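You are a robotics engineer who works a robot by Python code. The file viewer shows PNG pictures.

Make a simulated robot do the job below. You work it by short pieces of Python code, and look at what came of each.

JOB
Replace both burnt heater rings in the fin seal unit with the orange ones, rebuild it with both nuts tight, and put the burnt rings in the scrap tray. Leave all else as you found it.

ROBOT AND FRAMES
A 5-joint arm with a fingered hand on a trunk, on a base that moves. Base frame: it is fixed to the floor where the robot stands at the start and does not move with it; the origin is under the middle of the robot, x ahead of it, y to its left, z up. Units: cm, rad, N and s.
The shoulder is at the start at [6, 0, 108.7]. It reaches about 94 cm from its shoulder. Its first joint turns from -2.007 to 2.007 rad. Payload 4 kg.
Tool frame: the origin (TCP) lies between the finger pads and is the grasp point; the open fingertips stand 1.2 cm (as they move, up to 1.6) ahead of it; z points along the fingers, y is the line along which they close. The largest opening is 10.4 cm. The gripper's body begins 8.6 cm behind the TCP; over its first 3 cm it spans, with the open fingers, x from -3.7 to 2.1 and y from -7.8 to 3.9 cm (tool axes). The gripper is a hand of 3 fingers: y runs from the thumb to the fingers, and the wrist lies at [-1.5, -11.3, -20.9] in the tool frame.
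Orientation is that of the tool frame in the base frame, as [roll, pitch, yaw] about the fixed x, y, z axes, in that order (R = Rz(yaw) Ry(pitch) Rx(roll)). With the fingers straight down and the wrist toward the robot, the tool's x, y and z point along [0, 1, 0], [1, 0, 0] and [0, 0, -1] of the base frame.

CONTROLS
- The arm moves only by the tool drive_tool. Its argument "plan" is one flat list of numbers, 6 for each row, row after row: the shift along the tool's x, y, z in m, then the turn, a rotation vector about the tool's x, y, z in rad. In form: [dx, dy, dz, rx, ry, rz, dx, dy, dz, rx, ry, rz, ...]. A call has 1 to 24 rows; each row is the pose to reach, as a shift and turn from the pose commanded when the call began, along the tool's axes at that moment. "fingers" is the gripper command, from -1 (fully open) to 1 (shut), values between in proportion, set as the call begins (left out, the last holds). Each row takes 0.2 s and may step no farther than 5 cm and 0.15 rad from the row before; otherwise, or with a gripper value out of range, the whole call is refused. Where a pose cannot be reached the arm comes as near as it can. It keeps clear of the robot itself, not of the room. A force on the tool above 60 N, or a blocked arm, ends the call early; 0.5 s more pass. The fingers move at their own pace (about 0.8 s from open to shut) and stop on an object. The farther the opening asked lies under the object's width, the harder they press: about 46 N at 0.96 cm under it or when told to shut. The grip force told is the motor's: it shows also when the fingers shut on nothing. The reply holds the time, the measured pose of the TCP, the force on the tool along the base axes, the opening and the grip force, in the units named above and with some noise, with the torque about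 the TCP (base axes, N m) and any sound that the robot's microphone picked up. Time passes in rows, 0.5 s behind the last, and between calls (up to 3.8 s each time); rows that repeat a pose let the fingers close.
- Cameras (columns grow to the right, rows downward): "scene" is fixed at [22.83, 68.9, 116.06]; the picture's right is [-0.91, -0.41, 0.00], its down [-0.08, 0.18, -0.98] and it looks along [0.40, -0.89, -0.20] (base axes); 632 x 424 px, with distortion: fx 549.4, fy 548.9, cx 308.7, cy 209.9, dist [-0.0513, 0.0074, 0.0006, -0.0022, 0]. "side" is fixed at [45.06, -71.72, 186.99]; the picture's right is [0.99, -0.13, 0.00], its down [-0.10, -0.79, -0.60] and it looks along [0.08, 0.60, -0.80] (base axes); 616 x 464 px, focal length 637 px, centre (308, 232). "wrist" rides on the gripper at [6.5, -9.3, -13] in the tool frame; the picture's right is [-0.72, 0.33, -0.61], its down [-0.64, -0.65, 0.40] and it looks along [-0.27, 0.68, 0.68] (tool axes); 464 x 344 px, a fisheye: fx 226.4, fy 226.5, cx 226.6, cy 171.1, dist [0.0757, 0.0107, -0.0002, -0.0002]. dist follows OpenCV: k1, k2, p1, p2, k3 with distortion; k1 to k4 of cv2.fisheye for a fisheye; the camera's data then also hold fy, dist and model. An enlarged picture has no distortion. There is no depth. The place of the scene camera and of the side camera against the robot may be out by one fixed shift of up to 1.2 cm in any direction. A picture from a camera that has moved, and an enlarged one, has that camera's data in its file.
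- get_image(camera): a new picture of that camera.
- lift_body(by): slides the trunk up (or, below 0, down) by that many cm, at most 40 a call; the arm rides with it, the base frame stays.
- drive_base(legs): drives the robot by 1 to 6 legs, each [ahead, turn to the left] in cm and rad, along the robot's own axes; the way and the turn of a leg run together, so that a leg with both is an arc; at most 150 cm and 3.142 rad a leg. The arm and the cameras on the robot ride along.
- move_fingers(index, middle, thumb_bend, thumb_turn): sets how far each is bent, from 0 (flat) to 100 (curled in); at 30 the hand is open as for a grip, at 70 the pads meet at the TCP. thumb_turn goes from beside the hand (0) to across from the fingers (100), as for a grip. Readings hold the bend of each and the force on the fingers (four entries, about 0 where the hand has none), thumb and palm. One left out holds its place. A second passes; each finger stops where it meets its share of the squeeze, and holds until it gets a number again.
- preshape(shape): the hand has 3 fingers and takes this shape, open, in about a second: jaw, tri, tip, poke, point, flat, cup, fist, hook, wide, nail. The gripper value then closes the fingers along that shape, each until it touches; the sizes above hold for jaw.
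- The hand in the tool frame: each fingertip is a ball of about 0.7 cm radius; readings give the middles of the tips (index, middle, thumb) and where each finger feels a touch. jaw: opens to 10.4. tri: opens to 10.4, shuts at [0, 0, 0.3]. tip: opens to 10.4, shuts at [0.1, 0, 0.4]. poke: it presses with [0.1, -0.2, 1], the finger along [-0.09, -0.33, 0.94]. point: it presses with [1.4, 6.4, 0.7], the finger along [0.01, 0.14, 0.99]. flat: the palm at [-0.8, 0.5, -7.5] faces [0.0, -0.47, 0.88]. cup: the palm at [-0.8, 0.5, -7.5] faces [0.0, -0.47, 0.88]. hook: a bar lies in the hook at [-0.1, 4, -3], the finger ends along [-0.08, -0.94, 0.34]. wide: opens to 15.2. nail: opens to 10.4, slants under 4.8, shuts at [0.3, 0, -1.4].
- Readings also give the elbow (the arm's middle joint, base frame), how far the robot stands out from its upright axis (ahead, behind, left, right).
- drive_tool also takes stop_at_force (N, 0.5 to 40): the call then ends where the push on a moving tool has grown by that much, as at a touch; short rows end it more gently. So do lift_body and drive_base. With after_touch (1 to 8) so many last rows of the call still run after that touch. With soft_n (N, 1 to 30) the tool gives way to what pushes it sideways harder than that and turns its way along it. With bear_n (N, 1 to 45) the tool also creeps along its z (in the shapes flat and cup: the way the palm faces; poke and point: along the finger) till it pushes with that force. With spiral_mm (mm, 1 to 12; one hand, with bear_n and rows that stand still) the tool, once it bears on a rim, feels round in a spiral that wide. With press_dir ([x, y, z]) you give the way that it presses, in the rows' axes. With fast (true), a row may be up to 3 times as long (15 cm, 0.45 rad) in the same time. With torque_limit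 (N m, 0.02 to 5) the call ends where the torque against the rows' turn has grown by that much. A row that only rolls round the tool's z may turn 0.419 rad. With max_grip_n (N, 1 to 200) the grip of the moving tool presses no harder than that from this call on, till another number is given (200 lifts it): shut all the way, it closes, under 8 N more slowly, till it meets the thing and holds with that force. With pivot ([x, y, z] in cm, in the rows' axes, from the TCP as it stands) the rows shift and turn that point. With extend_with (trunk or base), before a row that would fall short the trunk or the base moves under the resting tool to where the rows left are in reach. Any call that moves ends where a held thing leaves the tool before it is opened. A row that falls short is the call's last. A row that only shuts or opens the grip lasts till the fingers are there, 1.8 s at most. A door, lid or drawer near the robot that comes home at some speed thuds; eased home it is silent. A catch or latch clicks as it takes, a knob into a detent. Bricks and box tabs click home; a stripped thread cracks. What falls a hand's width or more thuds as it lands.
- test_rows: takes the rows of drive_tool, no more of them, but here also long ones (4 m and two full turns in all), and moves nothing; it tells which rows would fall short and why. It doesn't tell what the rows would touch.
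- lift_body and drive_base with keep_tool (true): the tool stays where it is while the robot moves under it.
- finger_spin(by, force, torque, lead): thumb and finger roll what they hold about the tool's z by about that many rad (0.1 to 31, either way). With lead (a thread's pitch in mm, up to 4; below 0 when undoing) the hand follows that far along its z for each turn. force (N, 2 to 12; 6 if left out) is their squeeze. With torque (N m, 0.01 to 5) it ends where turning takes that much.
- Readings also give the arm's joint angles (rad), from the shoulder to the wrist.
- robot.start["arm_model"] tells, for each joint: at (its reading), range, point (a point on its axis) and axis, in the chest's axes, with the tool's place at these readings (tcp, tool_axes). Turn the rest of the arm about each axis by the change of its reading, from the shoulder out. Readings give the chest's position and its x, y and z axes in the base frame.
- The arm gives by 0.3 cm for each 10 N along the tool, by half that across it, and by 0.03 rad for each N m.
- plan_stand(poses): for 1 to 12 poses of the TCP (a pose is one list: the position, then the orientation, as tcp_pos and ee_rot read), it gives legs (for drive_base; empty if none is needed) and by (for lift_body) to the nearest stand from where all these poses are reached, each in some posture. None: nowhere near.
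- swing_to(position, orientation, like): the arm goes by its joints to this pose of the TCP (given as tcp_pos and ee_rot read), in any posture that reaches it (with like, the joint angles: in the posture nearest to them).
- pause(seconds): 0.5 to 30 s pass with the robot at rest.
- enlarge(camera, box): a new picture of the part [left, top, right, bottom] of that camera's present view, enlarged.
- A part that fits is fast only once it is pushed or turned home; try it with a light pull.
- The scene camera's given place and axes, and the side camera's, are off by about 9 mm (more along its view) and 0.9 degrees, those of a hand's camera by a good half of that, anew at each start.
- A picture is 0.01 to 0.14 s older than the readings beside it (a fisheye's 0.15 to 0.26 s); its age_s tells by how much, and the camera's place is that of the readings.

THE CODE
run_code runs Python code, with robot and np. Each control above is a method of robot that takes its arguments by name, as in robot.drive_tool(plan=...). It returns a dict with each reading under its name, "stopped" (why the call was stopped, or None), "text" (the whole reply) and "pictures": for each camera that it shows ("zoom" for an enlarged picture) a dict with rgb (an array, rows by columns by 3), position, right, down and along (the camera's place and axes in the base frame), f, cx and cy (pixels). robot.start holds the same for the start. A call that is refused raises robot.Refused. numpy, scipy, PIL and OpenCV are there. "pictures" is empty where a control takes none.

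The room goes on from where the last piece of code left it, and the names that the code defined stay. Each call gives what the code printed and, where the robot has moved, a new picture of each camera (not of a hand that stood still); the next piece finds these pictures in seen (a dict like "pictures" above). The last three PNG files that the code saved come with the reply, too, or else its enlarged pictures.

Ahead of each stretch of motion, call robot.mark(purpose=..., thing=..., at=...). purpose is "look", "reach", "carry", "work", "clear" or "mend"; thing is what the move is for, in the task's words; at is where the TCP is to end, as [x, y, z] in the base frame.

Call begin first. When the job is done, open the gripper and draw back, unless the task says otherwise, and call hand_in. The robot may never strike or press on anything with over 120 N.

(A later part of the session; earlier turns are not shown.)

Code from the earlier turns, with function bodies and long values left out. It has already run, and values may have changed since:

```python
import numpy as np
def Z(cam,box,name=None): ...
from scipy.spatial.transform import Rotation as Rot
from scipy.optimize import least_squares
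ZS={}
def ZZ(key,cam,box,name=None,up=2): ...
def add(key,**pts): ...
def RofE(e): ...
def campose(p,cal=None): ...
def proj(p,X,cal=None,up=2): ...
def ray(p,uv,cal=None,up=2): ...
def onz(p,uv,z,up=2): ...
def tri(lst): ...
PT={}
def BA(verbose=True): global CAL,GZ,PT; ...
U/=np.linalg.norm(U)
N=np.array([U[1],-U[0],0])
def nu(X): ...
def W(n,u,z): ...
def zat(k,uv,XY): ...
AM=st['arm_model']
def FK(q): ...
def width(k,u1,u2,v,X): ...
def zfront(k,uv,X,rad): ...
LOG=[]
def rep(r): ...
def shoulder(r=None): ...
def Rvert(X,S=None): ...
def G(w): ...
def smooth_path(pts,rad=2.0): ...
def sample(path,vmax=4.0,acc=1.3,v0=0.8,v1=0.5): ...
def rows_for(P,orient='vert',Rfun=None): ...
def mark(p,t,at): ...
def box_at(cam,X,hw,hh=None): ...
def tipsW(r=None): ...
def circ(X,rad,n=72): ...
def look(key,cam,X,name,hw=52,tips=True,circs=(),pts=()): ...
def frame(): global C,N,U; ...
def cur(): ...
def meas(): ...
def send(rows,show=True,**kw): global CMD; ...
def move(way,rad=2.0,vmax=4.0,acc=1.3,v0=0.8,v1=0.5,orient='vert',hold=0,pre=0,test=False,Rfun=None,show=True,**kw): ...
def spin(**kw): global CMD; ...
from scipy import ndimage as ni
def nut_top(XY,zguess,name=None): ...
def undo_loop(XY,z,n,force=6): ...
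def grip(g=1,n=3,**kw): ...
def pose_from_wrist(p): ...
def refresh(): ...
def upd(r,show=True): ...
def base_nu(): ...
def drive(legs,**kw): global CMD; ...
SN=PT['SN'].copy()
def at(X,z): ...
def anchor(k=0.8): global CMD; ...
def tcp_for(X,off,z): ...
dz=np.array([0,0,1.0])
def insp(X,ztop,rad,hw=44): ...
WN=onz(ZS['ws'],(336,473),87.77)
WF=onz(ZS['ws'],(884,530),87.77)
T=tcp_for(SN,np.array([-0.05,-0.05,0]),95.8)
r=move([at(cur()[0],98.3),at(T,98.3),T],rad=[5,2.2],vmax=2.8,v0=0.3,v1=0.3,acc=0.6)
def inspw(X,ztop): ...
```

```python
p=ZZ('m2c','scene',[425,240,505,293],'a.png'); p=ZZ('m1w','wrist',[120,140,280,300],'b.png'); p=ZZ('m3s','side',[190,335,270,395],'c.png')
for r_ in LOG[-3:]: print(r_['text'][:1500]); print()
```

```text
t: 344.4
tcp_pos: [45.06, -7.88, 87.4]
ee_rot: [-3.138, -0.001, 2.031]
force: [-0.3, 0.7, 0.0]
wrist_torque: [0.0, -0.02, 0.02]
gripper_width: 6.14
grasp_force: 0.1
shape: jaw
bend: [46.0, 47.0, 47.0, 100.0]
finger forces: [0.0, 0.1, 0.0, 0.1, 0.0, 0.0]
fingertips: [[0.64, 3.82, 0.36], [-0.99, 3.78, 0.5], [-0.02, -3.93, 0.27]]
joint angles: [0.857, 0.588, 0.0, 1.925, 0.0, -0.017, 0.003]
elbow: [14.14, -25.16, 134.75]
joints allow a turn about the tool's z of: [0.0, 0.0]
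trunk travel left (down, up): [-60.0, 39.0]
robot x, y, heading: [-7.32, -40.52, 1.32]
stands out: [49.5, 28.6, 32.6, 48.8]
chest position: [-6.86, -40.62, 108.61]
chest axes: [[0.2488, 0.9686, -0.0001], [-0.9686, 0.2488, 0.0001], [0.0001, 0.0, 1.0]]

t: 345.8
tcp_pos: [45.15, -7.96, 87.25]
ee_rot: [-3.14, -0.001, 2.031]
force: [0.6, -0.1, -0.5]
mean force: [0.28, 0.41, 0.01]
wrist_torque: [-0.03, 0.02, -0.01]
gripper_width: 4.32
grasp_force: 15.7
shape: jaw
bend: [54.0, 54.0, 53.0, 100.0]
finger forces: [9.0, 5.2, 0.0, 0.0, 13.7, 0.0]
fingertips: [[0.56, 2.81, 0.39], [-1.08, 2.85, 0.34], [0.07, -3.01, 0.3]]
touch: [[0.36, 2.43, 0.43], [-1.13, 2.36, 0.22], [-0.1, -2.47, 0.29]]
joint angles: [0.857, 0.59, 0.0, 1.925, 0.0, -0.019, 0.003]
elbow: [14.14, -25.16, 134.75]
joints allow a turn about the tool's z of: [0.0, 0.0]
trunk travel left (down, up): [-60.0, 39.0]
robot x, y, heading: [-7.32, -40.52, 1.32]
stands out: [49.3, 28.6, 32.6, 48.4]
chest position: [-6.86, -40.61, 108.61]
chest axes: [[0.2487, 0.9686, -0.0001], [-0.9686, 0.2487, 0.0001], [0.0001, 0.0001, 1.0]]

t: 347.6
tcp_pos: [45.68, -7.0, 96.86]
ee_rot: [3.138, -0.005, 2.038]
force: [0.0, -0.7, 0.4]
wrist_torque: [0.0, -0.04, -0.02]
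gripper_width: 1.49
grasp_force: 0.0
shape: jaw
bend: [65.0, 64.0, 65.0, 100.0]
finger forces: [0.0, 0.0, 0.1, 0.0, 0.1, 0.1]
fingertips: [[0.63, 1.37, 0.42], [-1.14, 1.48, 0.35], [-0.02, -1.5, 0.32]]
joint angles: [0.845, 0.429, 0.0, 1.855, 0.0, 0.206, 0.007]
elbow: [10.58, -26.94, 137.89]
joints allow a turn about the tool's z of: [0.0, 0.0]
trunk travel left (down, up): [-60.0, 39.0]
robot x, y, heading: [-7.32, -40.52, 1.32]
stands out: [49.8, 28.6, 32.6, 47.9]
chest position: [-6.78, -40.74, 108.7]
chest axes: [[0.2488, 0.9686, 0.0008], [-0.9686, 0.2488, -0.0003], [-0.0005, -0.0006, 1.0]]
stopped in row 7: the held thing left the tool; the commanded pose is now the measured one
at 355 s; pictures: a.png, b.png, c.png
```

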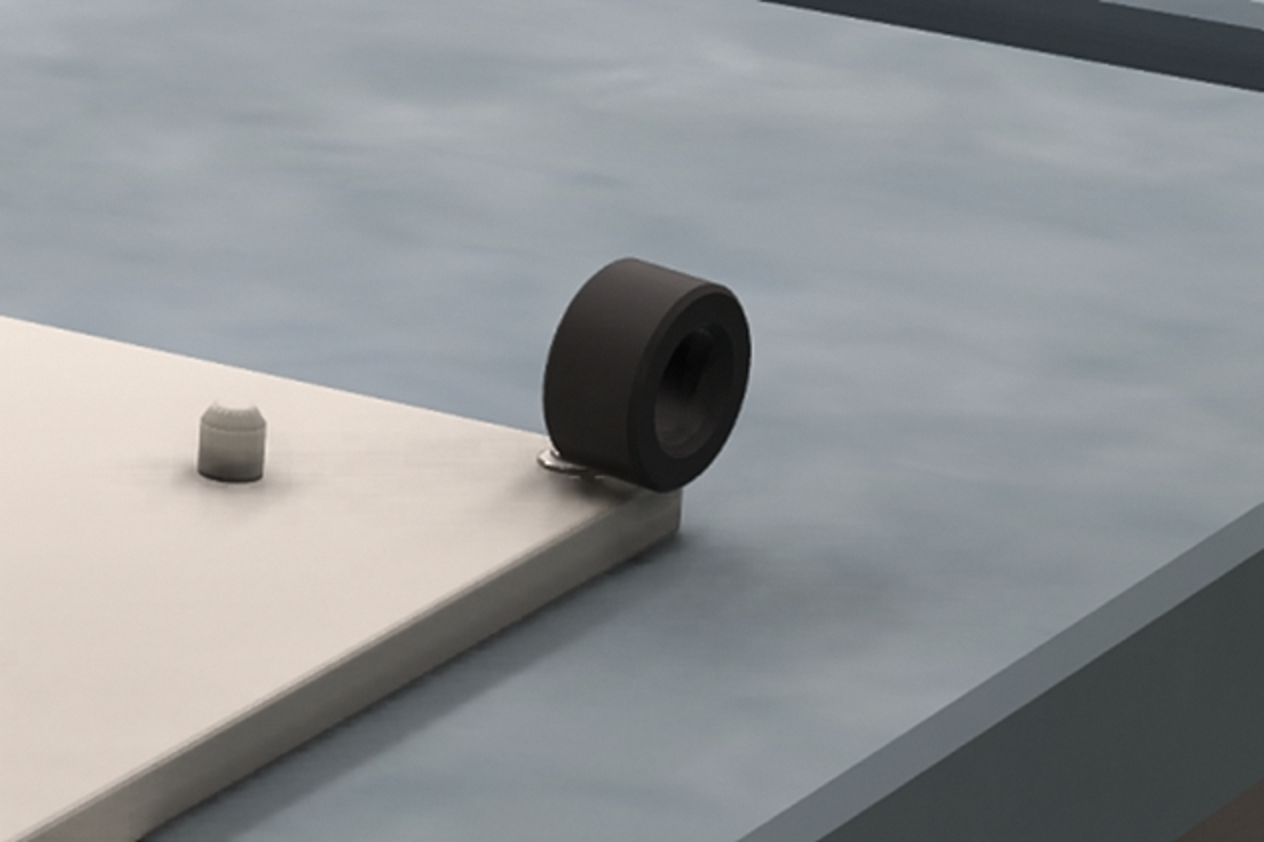

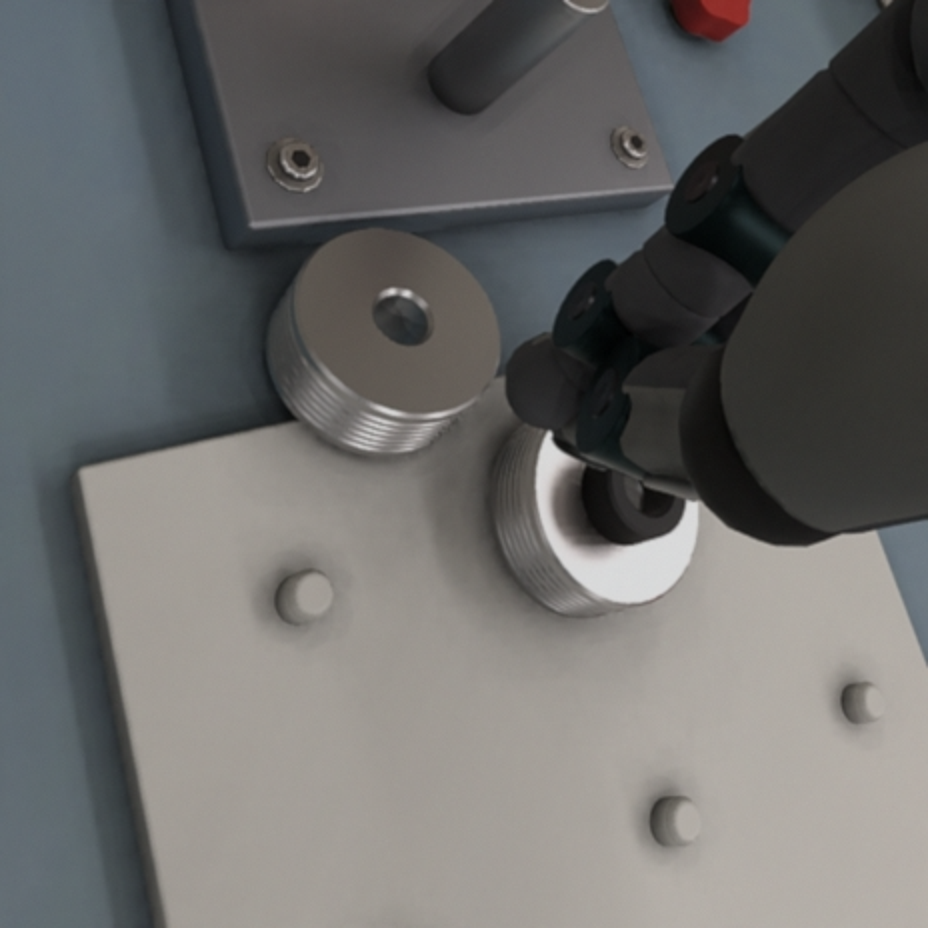

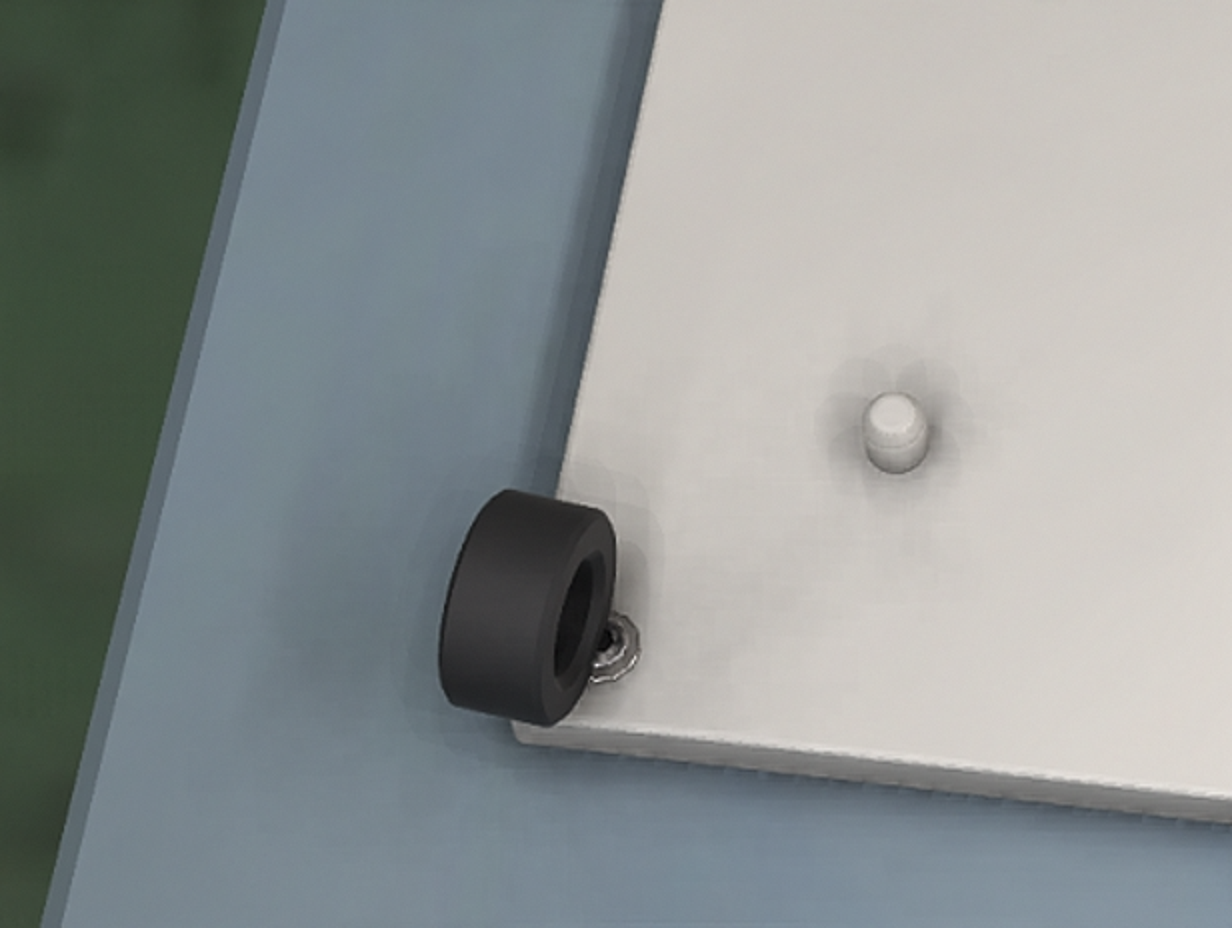

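```python
def ring3(Cc,a,rad,n=90):
    a=a/np.linalg.norm(a); b=np.cross(a,[0.3,0.5,0.81]); b/=np.linalg.norm(b); c=np.cross(a,b); t=np.linspace(0,2*np.pi,n)[:,None]
    return Cc+rad*(np.cos(t)*b+np.sin(t)*c)
def dark_pts(k,seed,th=75):
    im=ZS[k]['rgb'].astype(float).max(2); m=ni.binary_opening(im<th,iterations=2); lab,n=ni.label(m)
    ys,xs=np.nonzero(lab==lab[int(seed[1]/2),int(seed[0]/2)]); return np.stack([xs+.5,ys+.5],1)*2
DIRS=np.array([[np.cos(t),np.sin(t)] for t in np.linspace(0,2*np.pi,24,endpoint=False)])
def spacer_model(Cc,a):
    a=a/np.linalg.norm(a); return np.vstack([ring3(Cc+s*h*a,a,r_) for s in(1,-1) for h,r_ in((0.5,1.18),(0.6,1.08))])
def fit_spacer(views,C0,a0):
    sup=[(k,(pts@DIRS.T).max(0)) for k,pts in views]
    def res(x): 
        M=spacer_model(x[:3],x[3:]); return np.r_[np.concatenate([(proj(ZS[k],M)@DIRS.T).max(0)-s for k,s in sup]),10*(np.linalg.norm(x[3:])-1)]
    s=least_squares(res,np.r_[C0,a0],loss='soft_l1',f_scale=2); print('rms',np.sqrt(np.mean(s.fun**2)).round(1))
    return s.x[:3],s.x[3:]/np.linalg.norm(s.x[3:])
SC,SA=fit_spacer([('m2s',dark_pts('m2s',(500,600),85)),('m2c',dark_pts('m2c',(640,400),100))],W(-11,-40.8,87),N)
print('spacer',nu(SC),'axis n,u,z',np.round([SA@N,SA@U,SA[2]],3))
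WT,e=tri([('m1s',(539,333)),('m1c',(527,445))]); print('wheel top',nu(WT),e)
ext={'m1s':(387,693,232,440),'m1c':(294,768,328,571)}
def res(x):
    a=x[0]*N+x[1]*U+dz; M=ring3(WT,a,x[2]); out=[]
    for k,v in ext.items():
        uv=proj(ZS[k],M); out+=list(np.array([uv[:,0].min(),uv[:,0].max(),uv[:,1].min(),uv[:,1].max()])-v)
    return out
s=least_squares(res,[0,0.2,2.45]); WA=s.x[0]*N+s.x[1]*U+dz; WA/=np.linalg.norm(WA); WC=WT-WA*1.0
print(s.x,np.round(s.fun,1),'wheel centre',nu(WC))
print('base edge',nu(onz(ZS['m1s'],(800,243),86.57)),'board edge',nu(onz(ZS['m1s'],(300,445),85.77)),'screw',nu(PT['Rs']),'corner',nu(PT['RcNm']))
print('far wheel',nu(tri([('m1s',(757,587)),('m1c',(489,116))])[0]),nu(onz(ZS['m1s'],(762,628),87.77)))
```

```text
rms 188.8
spacer [-10.95 -41.34  86.89] axis n,u,z [ 0.958 -0.273  0.082]
wheel top [ -4.3  -18.27  87.54] [array([-0.1,  0.1]), array([-0.2, -0.1])]
[-0.00177763  0.22677189  2.4946395 ] [-1.9 -0.6 -2.  -0.5 -2.3 -4.2 -1.6 -0.7] wheel centre [ -4.3  -18.49  86.57]
base edge [ -0.4  -15.32  86.57] board edge [ -8.11 -19.73  85.77] screw [-10.31 -41.21  86.01] corner [-11.15 -42.09  85.77]
far wheel [ -0.02 -23.59  89.01] [  0.03 -23.57  87.77]
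at 355 s; pictures: none, as the robot has not moved
```

```python
ps=np.array([(508,490),(497,493),(480,516),(462,555),(447,605),(440,650),(441,690),(452,706),(500,718),(545,726),(560,720),(580,693),(600,645),(612,595),(617,545),(613,520),(600,507),(555,496)],float)
pc=np.array([(630,258),(605,268),(577,297),(555,340),(543,390),(547,430),(562,458),(610,477),(660,492),(685,488),(715,462),(740,415),(751,360),(746,315),(728,288),(680,270)],float)
SC,SA=fit_spacer([('m2s',ps),('m2c',pc)],W(-11,-40.8,87),N)
print('spacer',nu(SC),'axis n,u,z',np.round([SA@N,SA@U,SA[2]],3))
def Ryaw(X,yaw,pitch=0.0,S=None):
    # reachable tool frame whose pinch axis has this yaw (deg from n) and pitch (deg, fingers' side up)
    S=shoulder() if S is None else S
    ya,pi_=np.radians(yaw),np.radians(pitch)
    y=np.cos(pi_)*(np.cos(ya)*N+np.sin(ya)*U)+np.sin(pi_)*dz
    x0=np.cross(dz,y); x0/=np.linalg.norm(x0); z0=np.cross(x0,y)
    def Rm(t): z=np.cos(t)*z0+np.sin(t)*x0; return np.array([np.cross(y,z),y,z]).T
    def f(t):
        R_=Rm(t[0]); w=X+R_@WRIST_T; a=R_@ROLL_T; d=(w-S)[:2]; d/=np.linalg.norm(d)
        return [a[0]*d[1]-a[1]*d[0]]
    return Rm(least_squares(f,[0.0]).x[0])
Rt=np.array(AM['tool_axes']).T; WRIST_T=Rt.T@(np.array(AM['point'][5])-np.array(AM['tcp'])); ROLL_T=Rt.T@np.array(AM['axis'][6]); print(WRIST_T,ROLL_T)
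for X,yw in [(SC,0),(SC,27.8),(W(0,-34.75,87),0),(WC,15),(WC,20),(WC,25)]:
    R_=Ryaw(X,yw); print(nu(X),yw,'z(n,u,z)',np.round([R_[:,2]@N,R_[:,2]@U,R_[2,2]],3),'tilt',np.degrees(np.arccos(-R_[2,2])).round(1))
```

```text
rms 1.9
spacer [-10.99 -41.37  87.01] axis n,u,z [ 0.987 -0.155  0.044]
[ -1.510879 -11.356616 -20.924717] [-0.00002985  0.60179749  0.79871816]
[-10.99 -41.37  87.01] 0 z(n,u,z) [ 0.     0.353 -0.936] tilt 20.7
[-10.99 -41.37  87.01] 27.8 z(n,u,z) [ 0.003 -0.006 -1.   ] tilt 0.4
[ -0.   -34.75  87.  ] 0 z(n,u,z) [ 0.     0.374 -0.927] tilt 22.0
[ -4.3  -18.49  86.57] 15 z(n,u,z) [-0.098  0.365 -0.926] tilt 22.2
[ -4.3  -18.49  86.57] 20 z(n,u,z) [-0.104  0.284 -0.953] tilt 17.6
[ -4.3  -18.49  86.57] 25 z(n,u,z) [-0.098  0.211 -0.973] tilt 13.4
at 355 s; pictures: none, as the robot has not moved
```

```python
def yawpitch(Rm): y=Rm[:,1]; return np.degrees(np.arctan2(y@U,y@N)),np.degrees(np.arcsin(y[2]))
def movey(way,yaw,pitch=0.0,rad=2.0,vmax=3.5,acc=1.1,v0=0.6,v1=0.4,by=1.0,nmin=0,test=False,**kw):
    p0,R0_=cur(); path=smooth_path([p0]+list(way),rad); P=sample(path,vmax,acc,v0,v1)
    if len(P)<nmin:
        s=np.r_[0,np.cumsum(np.linalg.norm(np.diff(path,axis=0),axis=1))]; t=np.linspace(0,1,nmin+1)[1:]; si=s[-1]*(3*t*t-2*t**3)
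        P=np.stack([np.interp(si,s,path[:,k]) for k in range(3)],1)
    y0,pi0=yawpitch(R0_); E=Rot.from_matrix(Ryaw(p0,y0,pi0).T@R0_).as_rotvec(); rows=[]
    for i,X in enumerate(P):
        t=min(1,(i+1)/len(P)/by); s=0.5*t+0.5*(3*t*t-2*t**3)
        Rt=Ryaw(X,y0+(yaw-y0)*s,pi0+(pitch-pi0)*s)@Rot.from_rotvec(E*(1-s)).as_matrix()
        rows.append(np.r_[R0_.T@(X-p0)/100,Rot.from_matrix(R0_.T@Rt).as_rotvec()])
    if test: print(len(rows),robot.test_rows(plan=[float(x) for r_ in rows for x in r_])['text']); return
    return send(rows,**kw)
Rg=Ryaw(SC,-5); TS=SC-Rg@np.array([0,-0.12,0.35])
mark('mend','fallen spacer',TS)
r=upd(robot.preshape(shape='tip'))
way=[TS+6*dz,TS+2.6*dz]
movey(way,-5,rad=4,nmin=12,test=True)
r=movey(way,-5,rad=4,nmin=12,by=0.85,fingers=G(3.0))
look('n1s','side',SC+dz,'a.png',hw=45,pts=[SC]); look('n1c','scene',SC+dz,'b.png',hw=42,pts=[SC]);
```

```text
t 356.5 stop None | tcp [45.81 -6.88 96.71] nu [ -7.22 -22.29  96.71] zaxis(n,u) [-0.0008  0.0033] yaw 41.96 F [-0.3, -0.8, -0.4] T [0.03, 0.0, 0.01] w 9.6 g 0.0
    tips [[0.04, 4.96, 0.44], [-0.89, -0.44, -4.54], [-0.02, -5.46, 0.36]] ff [0.1, 0.1, 0.0, 0.0, 0.0, 0.1] q [0.845, 0.429, 0.0, 1.855, 0.0, 0.208, 0.007]
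12 every row is in reach
fingertips at the last pose, as now bent (base frame): [[42.5, -26.3, 89.6], [35.9, -27.1, 93.7], [31.7, -22.4, 89.7]]
t 359.8 stop None | tcp [ 37.28 -24.49  89.87] nu [-10.84 -41.52  89.87] zaxis(n,u) [0.0363 0.4189] yaw -4.78 F [0.3, 0.6, -0.3] T [-0.02, 0.0, 0.0] w 2.81 g 0.1
    tips [[0.03, 2.22, 0.36], [-0.89, -0.39, -4.68], [-0.01, -2.27, 0.33]] ff [0.1, 0.0, 0.1, 0.0, 0.1, 0.0] q [1.159, 0.286, 0.0, 2.505, 0.0, -0.41, 0.656]
    extra {"joints allow a turn about the tool's z of": [0.0, 0.0]}
    meas-cmd (n,u,z) [ 0.04  0.01 -0.05] rot [ 0.0003 -0.0067 -0.0041]
n1s tip [787. 440.] n1s tip [463. 474.] n1s tip [428. 374.] 
n1c tip [446. 251.] n1c tip [801. -97.] n1c tip [802. 329.]
at 360 s; pictures: scene, wrist, side, a.png, b.png
```

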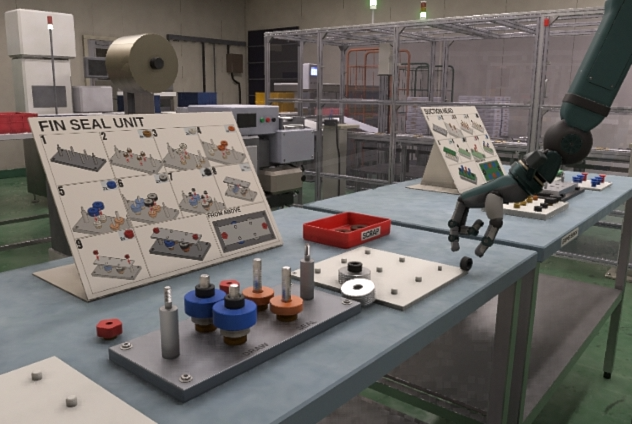

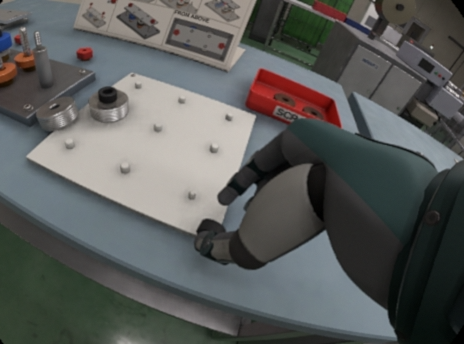

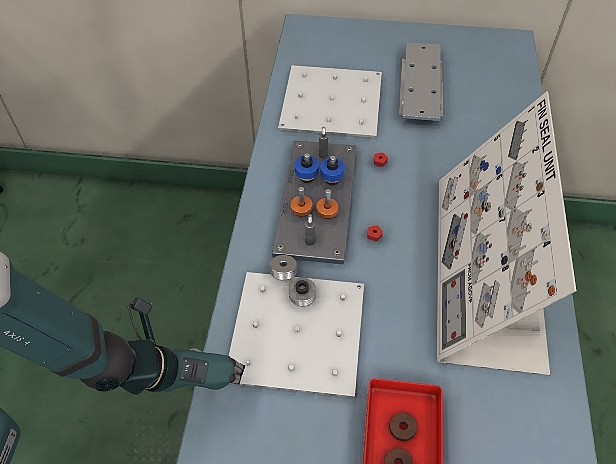

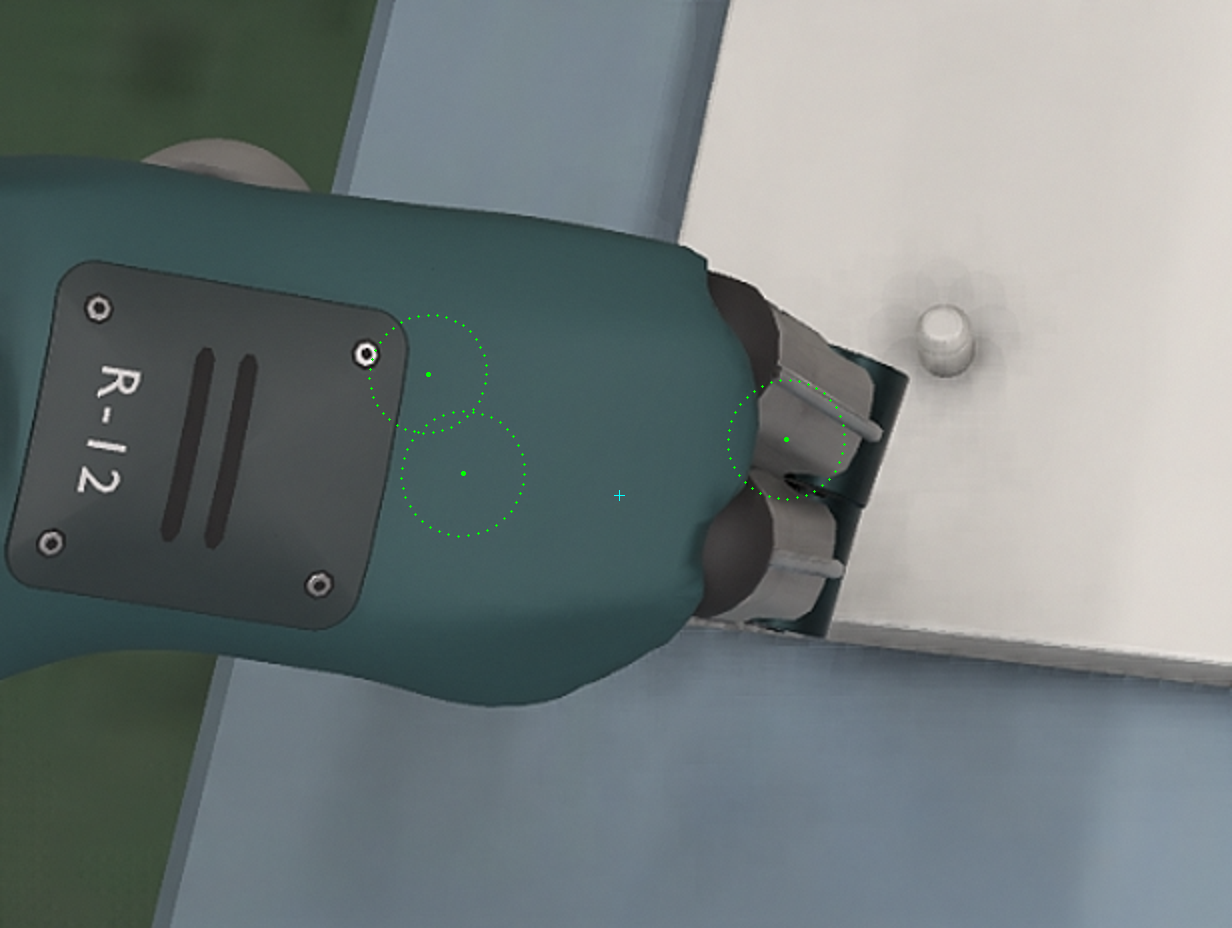

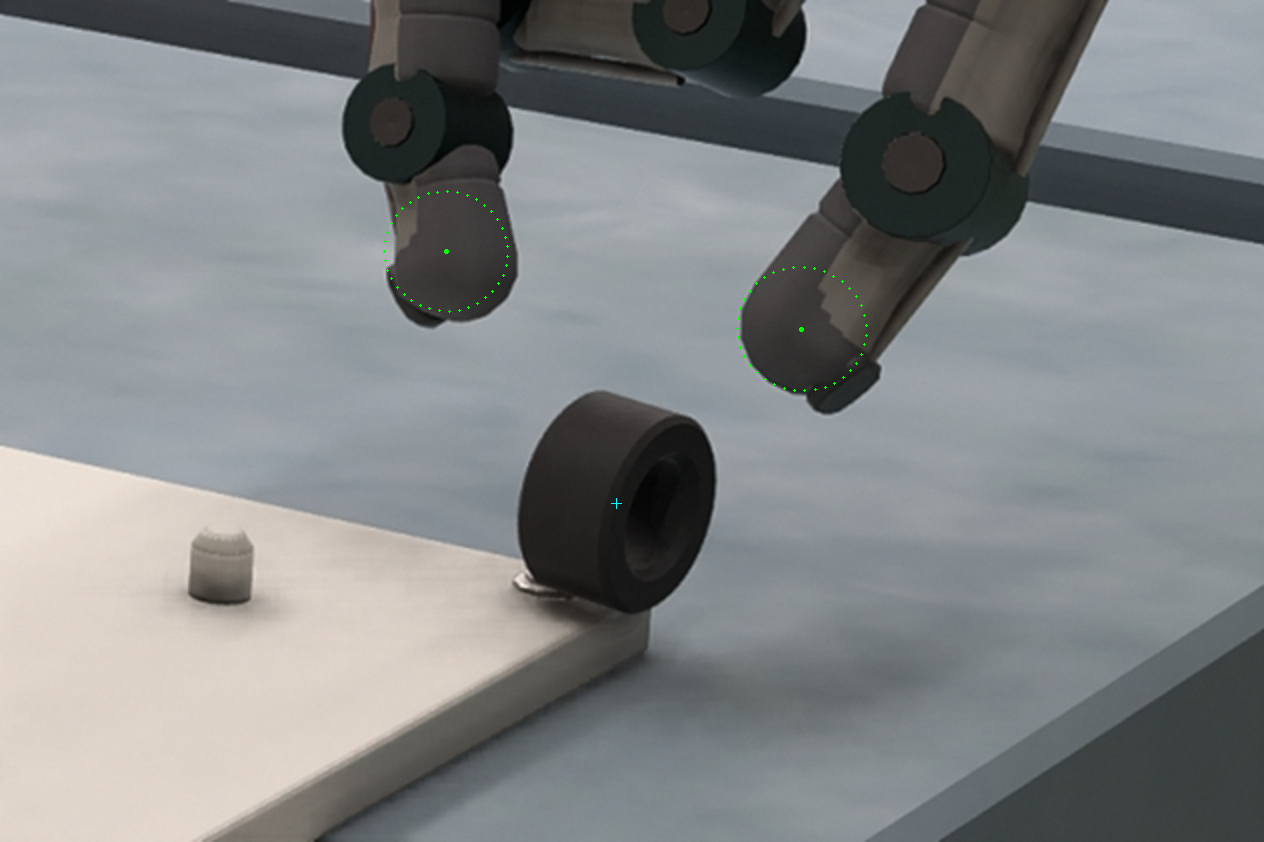

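```python
anchor(0.6)
r=movey([TS+0.05*dz],-5,vmax=0.5,v0=0.4,v1=0.2,acc=0.1)
look('n2c','scene',SC+0.5*dz,'b.png',hw=36,pts=[SC]); p=ZZ('n2w','wrist',[170,170,270,270],'c.png')
T=tipsW(); print(nu(T[0]),nu(T[2]),nu((T[0]+T[2])/2),nu(SC))
```

```text
t 361.4 stop None | tcp [ 37.14 -24.44  87.31] nu [-10.99 -41.51  87.31] zaxis(n,u) [0.0346 0.4191] yaw -4.78 F [0.0, 0.1, -0.1] T [-0.03, 0.0, 0.01] w 2.81 g 0.1
    tips [[0.03, 2.22, 0.36], [-0.89, -0.39, -4.68], [-0.01, -2.27, 0.33]] ff [0.1, 0.0, 0.1, 0.0, 0.0, 0.0] q [1.157, 0.372, 0.0, 2.501, 0.0, -0.492, 0.656]
    extra {"joints allow a turn about the tool's z of": [0.0, 0.0]}
    meas-cmd (n,u,z) [-0.11  0.02 -0.06] rot [ 0.0021 -0.0069 -0.0032]
n2c tip [412. 419.] n2c tip [823.  15.] n2c tip [825. 517.] 
[ -8.76 -41.51  86.99] [-13.24 -41.19  87.01] [-11.   -41.35  87.  ] [-10.99 -41.37  87.01]
at 361 s; pictures: scene, wrist, side, b.png, c.png
```

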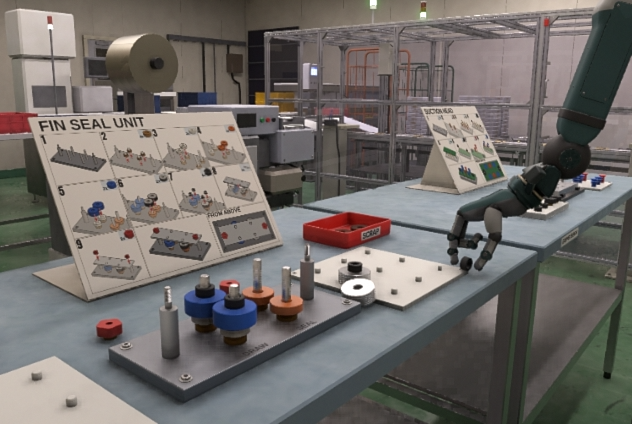

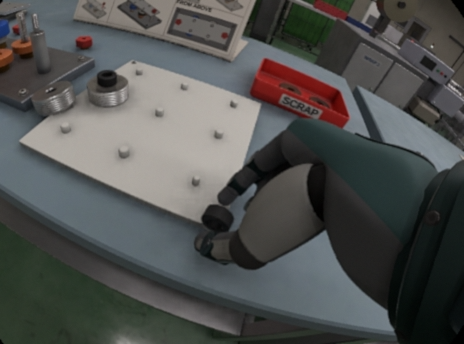

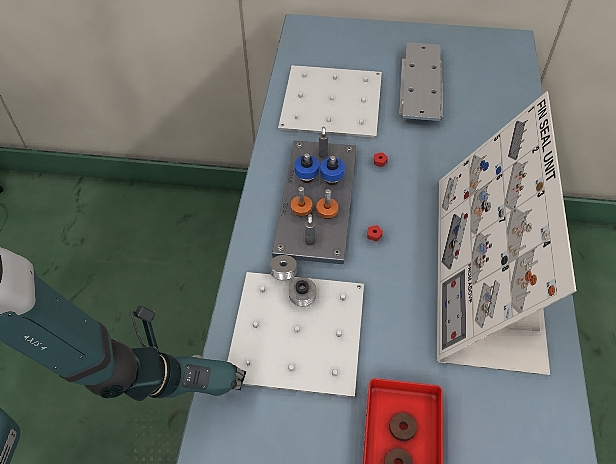

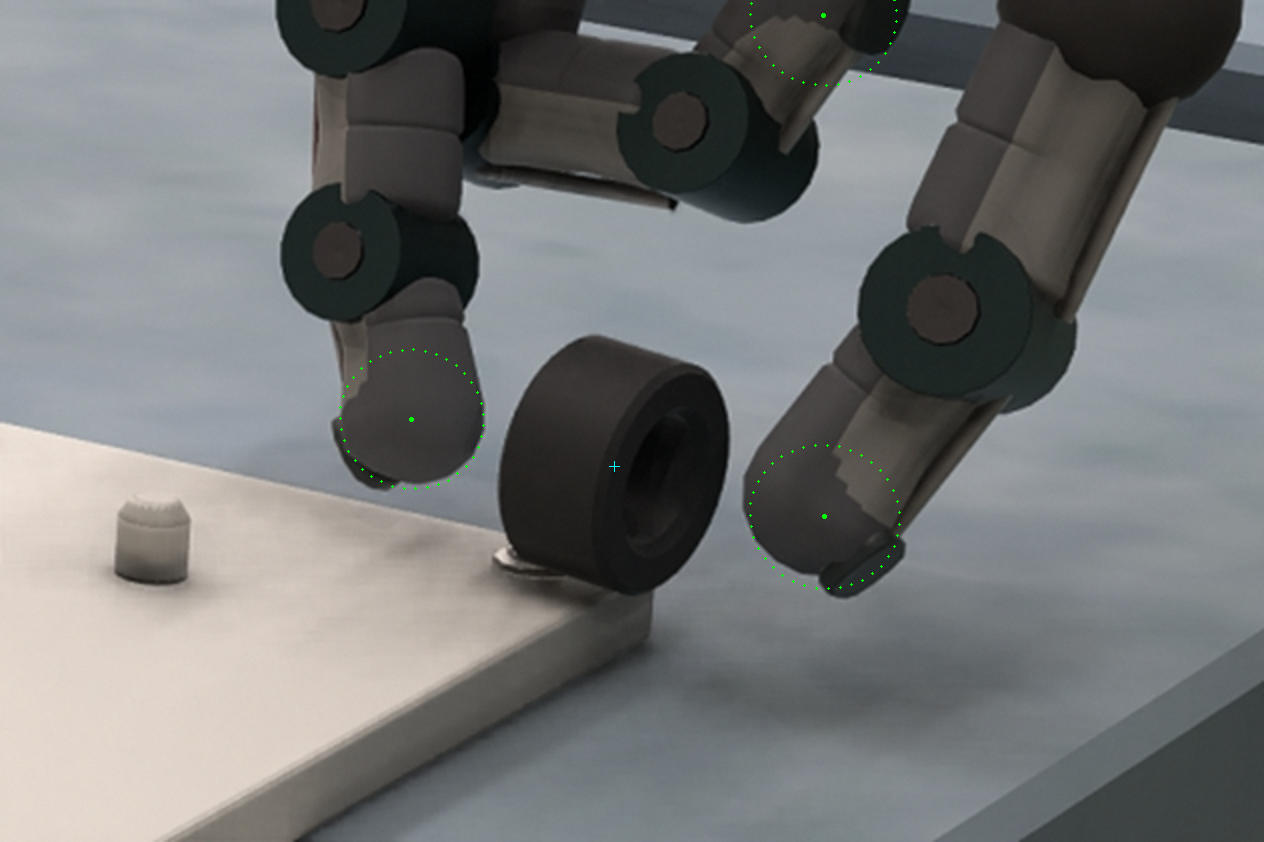

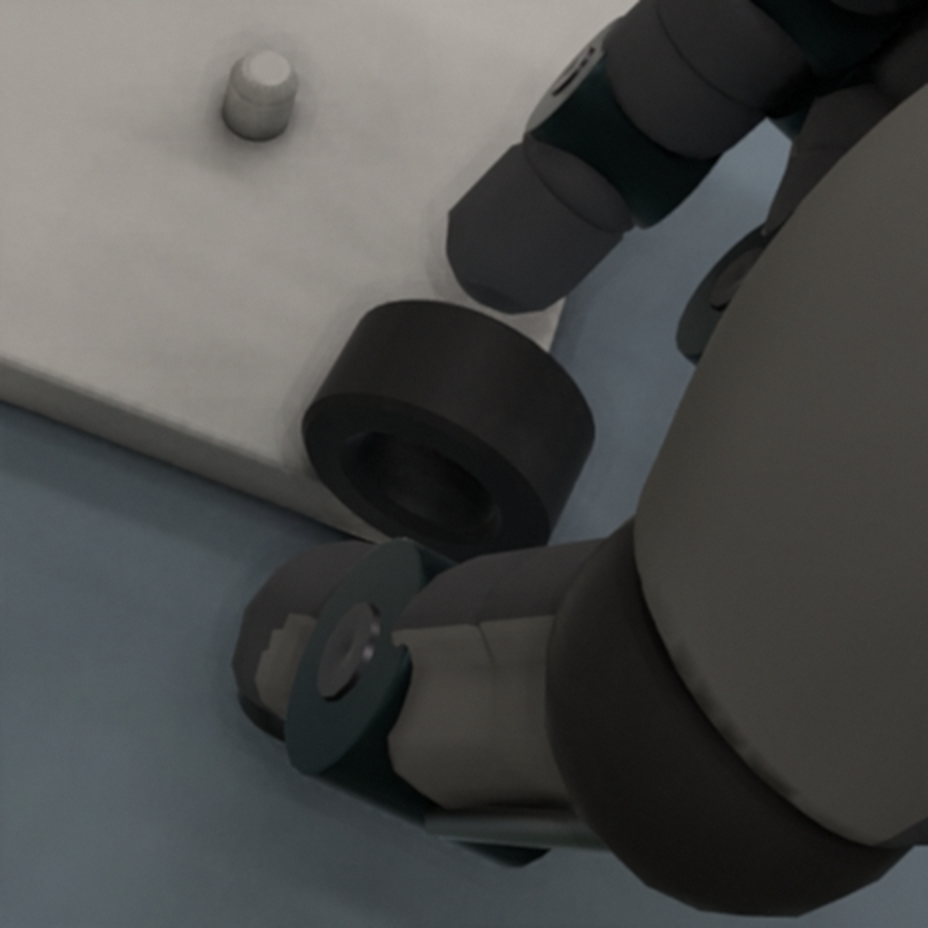

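```python
r=grip(G(0.3),2,max_grip_n=4)
look('n3c','scene',SC+0.5*dz,'b.png',hw=36,pts=[SC]); p=ZZ('n3w','wrist',[170,170,270,270],'c.png')
```

```text
t 363.3 stop None | tcp [ 37.12 -24.44  87.3 ] nu [-11.01 -41.51  87.3 ] zaxis(n,u) [0.0346 0.4191] yaw -4.78 F [0.5, -0.6, 1.1] T [0.0, 0.05, 0.02] w 0.37 g 2.8
    tips [[0.07, 0.7, 0.37], [-0.95, -0.38, -5.27], [0.05, -1.09, 0.25]] ff [2.2, 0.0, 0.1, 0.0, 2.1, 0.1] q [1.157, 0.372, 0.0, 2.501, 0.0, -0.494, 0.656]
    extra {'mean force': [-0.06, 0.29, 0.02], 'touch': [[0.2, 0.53, -0.16], None, [0.08, -0.72, -0.22]], "joints allow a turn about the tool's z of": [0.0, 0.0]}
    meas-cmd (n,u,z) [-0.13  0.01 -0.07] rot [ 0.0021 -0.0069 -0.0032]
n3c tip [548. 454.] n3c tip [843. -38.] n3c tip [716. 482.]
at 363 s; pictures: scene, wrist, side, b.png, c.png
```

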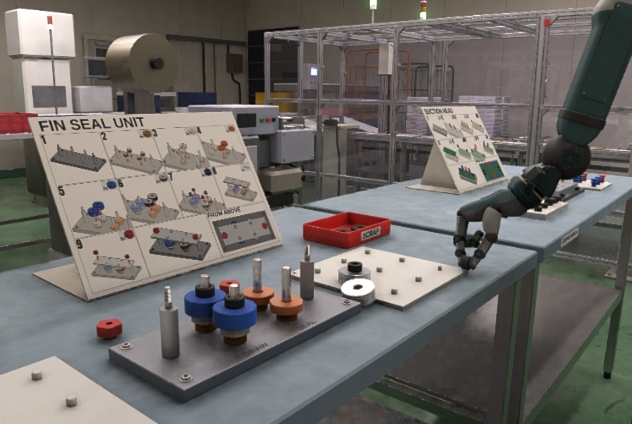

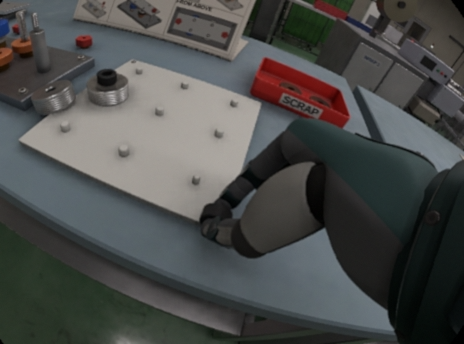

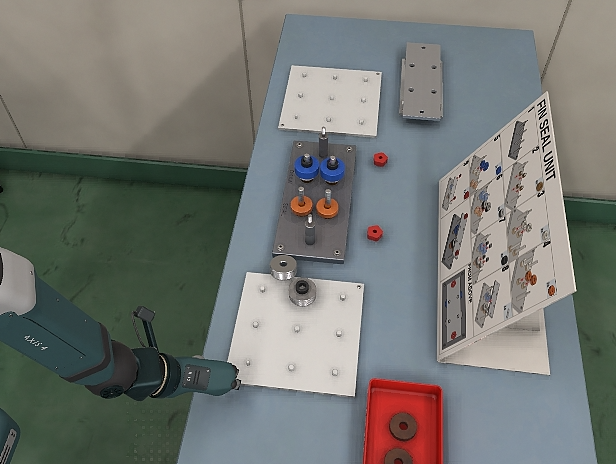

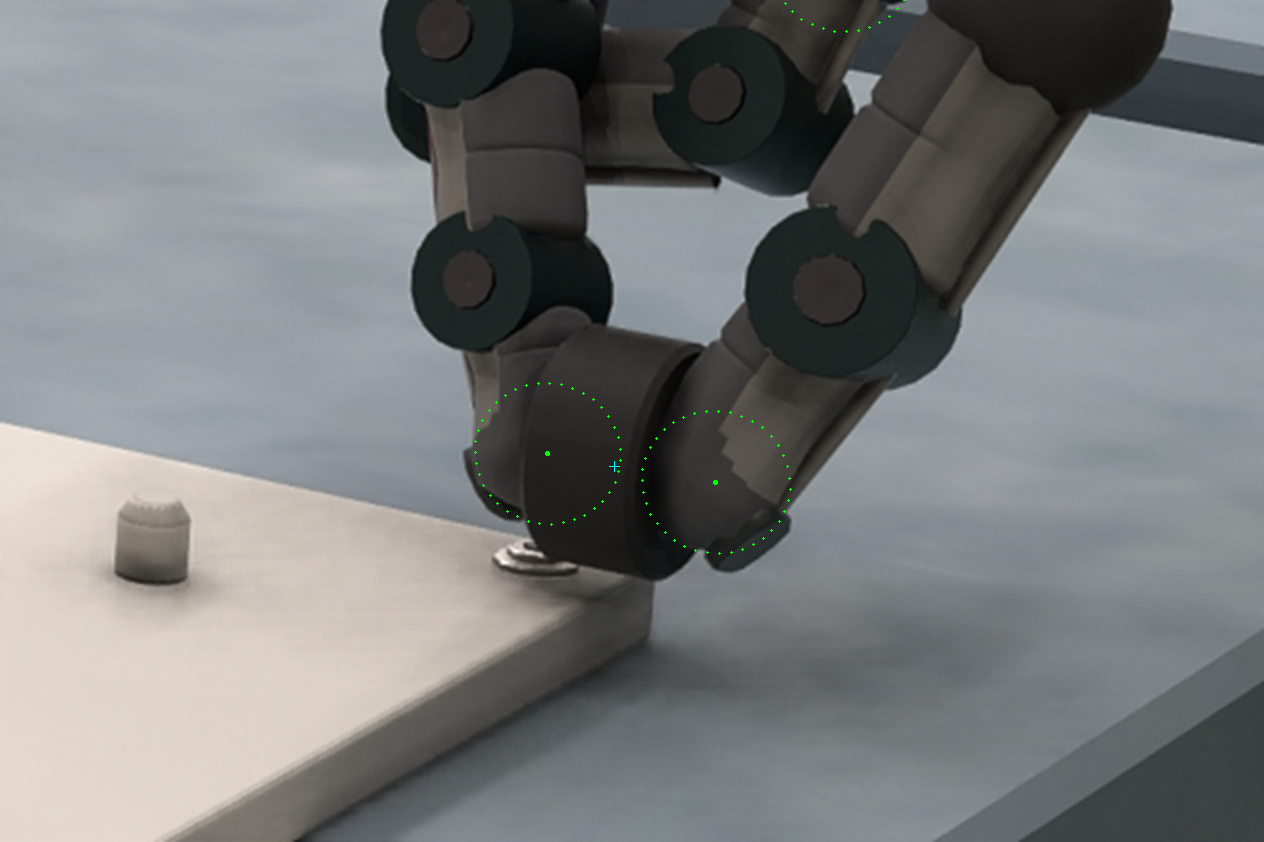

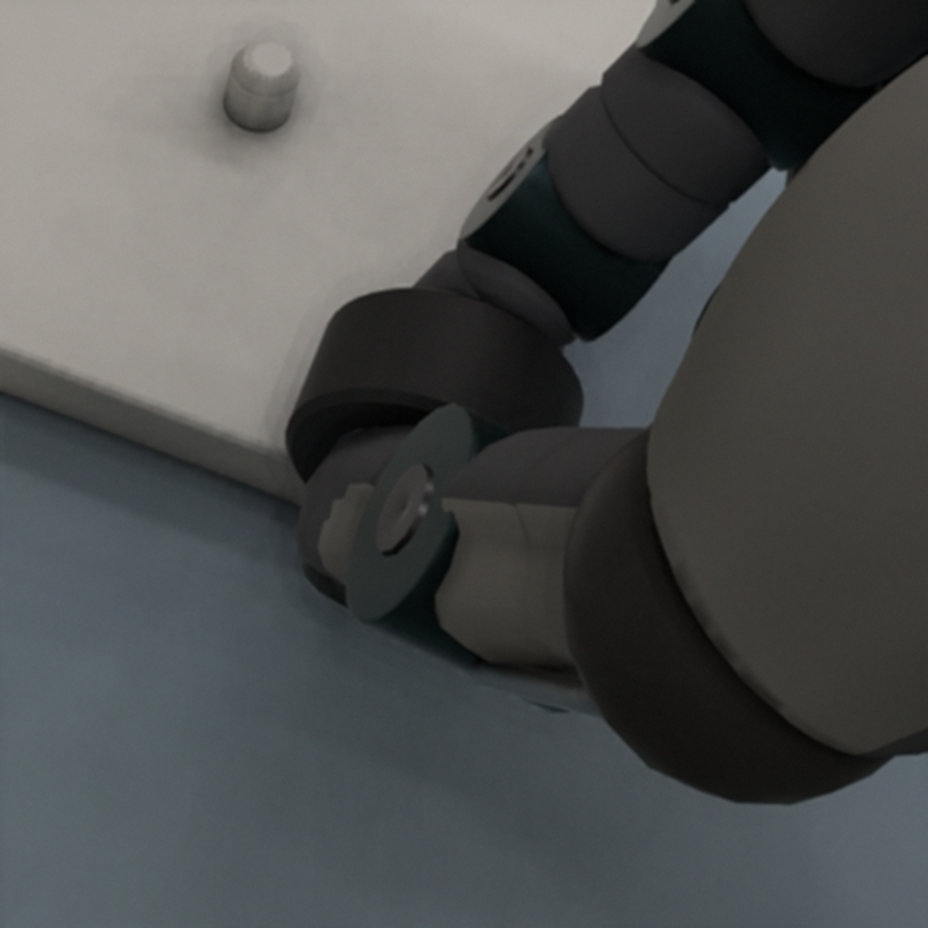

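```python
SP=(PT['R11']+PT['R01'])/2; SP[2]=85.77+1.18
Rg=Ryaw(SP,0); TS=SP-Rg@np.array([0.05,-0.2,0.2])
mark('mend','fallen spacer',TS)
r=movey([cur()[0]+2.6*dz,TS+2.6*dz,TS+0.6*dz],0,rad=1.3,vmax=1.8,acc=0.4,v0=0.3,v1=0.3)
if not r['stopped']:
    anchor(0.5)
    r=movey([TS-0.35*dz],0,vmax=0.15,v0=0.15,v1=0.15,stop_at_force=1.8)
look('n3c','scene',SP+0.5*dz,'b.png',hw=36,pts=[SP]); p=ZZ('n3w','wrist',[170,170,270,270],'c.png')
```

```text
t 366.4 stop None | tcp [ 49.62 -20.78  87.66] nu [  0.09 -34.71  87.66] zaxis(n,u) [-0.0012  0.3709] yaw -0.16 F [0.3, 1.0, -0.5] T [0.02, -0.01, 0.02] w 0.3 g 2.8
    tips [[0.24, 0.6, 0.44], [-0.95, -0.38, -5.27], [0.12, -1.02, 0.3]] ff [3.0, 0.0, 0.1, 0.0, 3.0, 0.0] q [1.126, 0.567, 0.0, 2.047, 0.0, -0.206, 0.588]
    extra {'touch': [[0.26, 0.42, -0.14], None, [0.12, -0.65, -0.2]], "joints allow a turn about the tool's z of": [0.0, 0.0]}
    meas-cmd (n,u,z) [-0.09  0.09 -0.06] rot [ 0.0012 -0.0004  0.0035]
t 368.1 stop stopped in row 6: the force on the tool changed by as much as was asked; the commanded pose now lies on the row's line, as far along as the tool got | tcp [ 49.57 -20.93  87.09] nu [  0.09 -34.86  87.09] zaxis(n,u) [-0.0005  0.3709] yaw 0.02 F [-0.1, -0.1, 1.3] T [0.0, -0.02, 0.02] w 0.38 g 2.5
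    tips [[0.11, 0.59, 0.4], [-0.91, -0.34, -5.27], [0.05, -1.09, 0.31]] ff [2.3, 0.1, 0.1, 0.1, 2.6, 0.1] q [1.129, 0.578, 0.0, 2.049, 0.0, -0.222, 0.586]
    extra {'touch': [[0.16, 0.36, 0.08], None, [0.07, -0.73, -0.08]], "joints allow a turn about the tool's z of": [0.0, 0.0], 'stopped in row 6': "the force on the tool changed by as much as was asked; the commanded pose now lies on the row's line, as far along as the tool got"}
n3c tip [572. 471.] n3c tip [825. -30.] n3c tip [718. 496.]
at 368 s; pictures: scene, wrist, side, b.png, c.png
```

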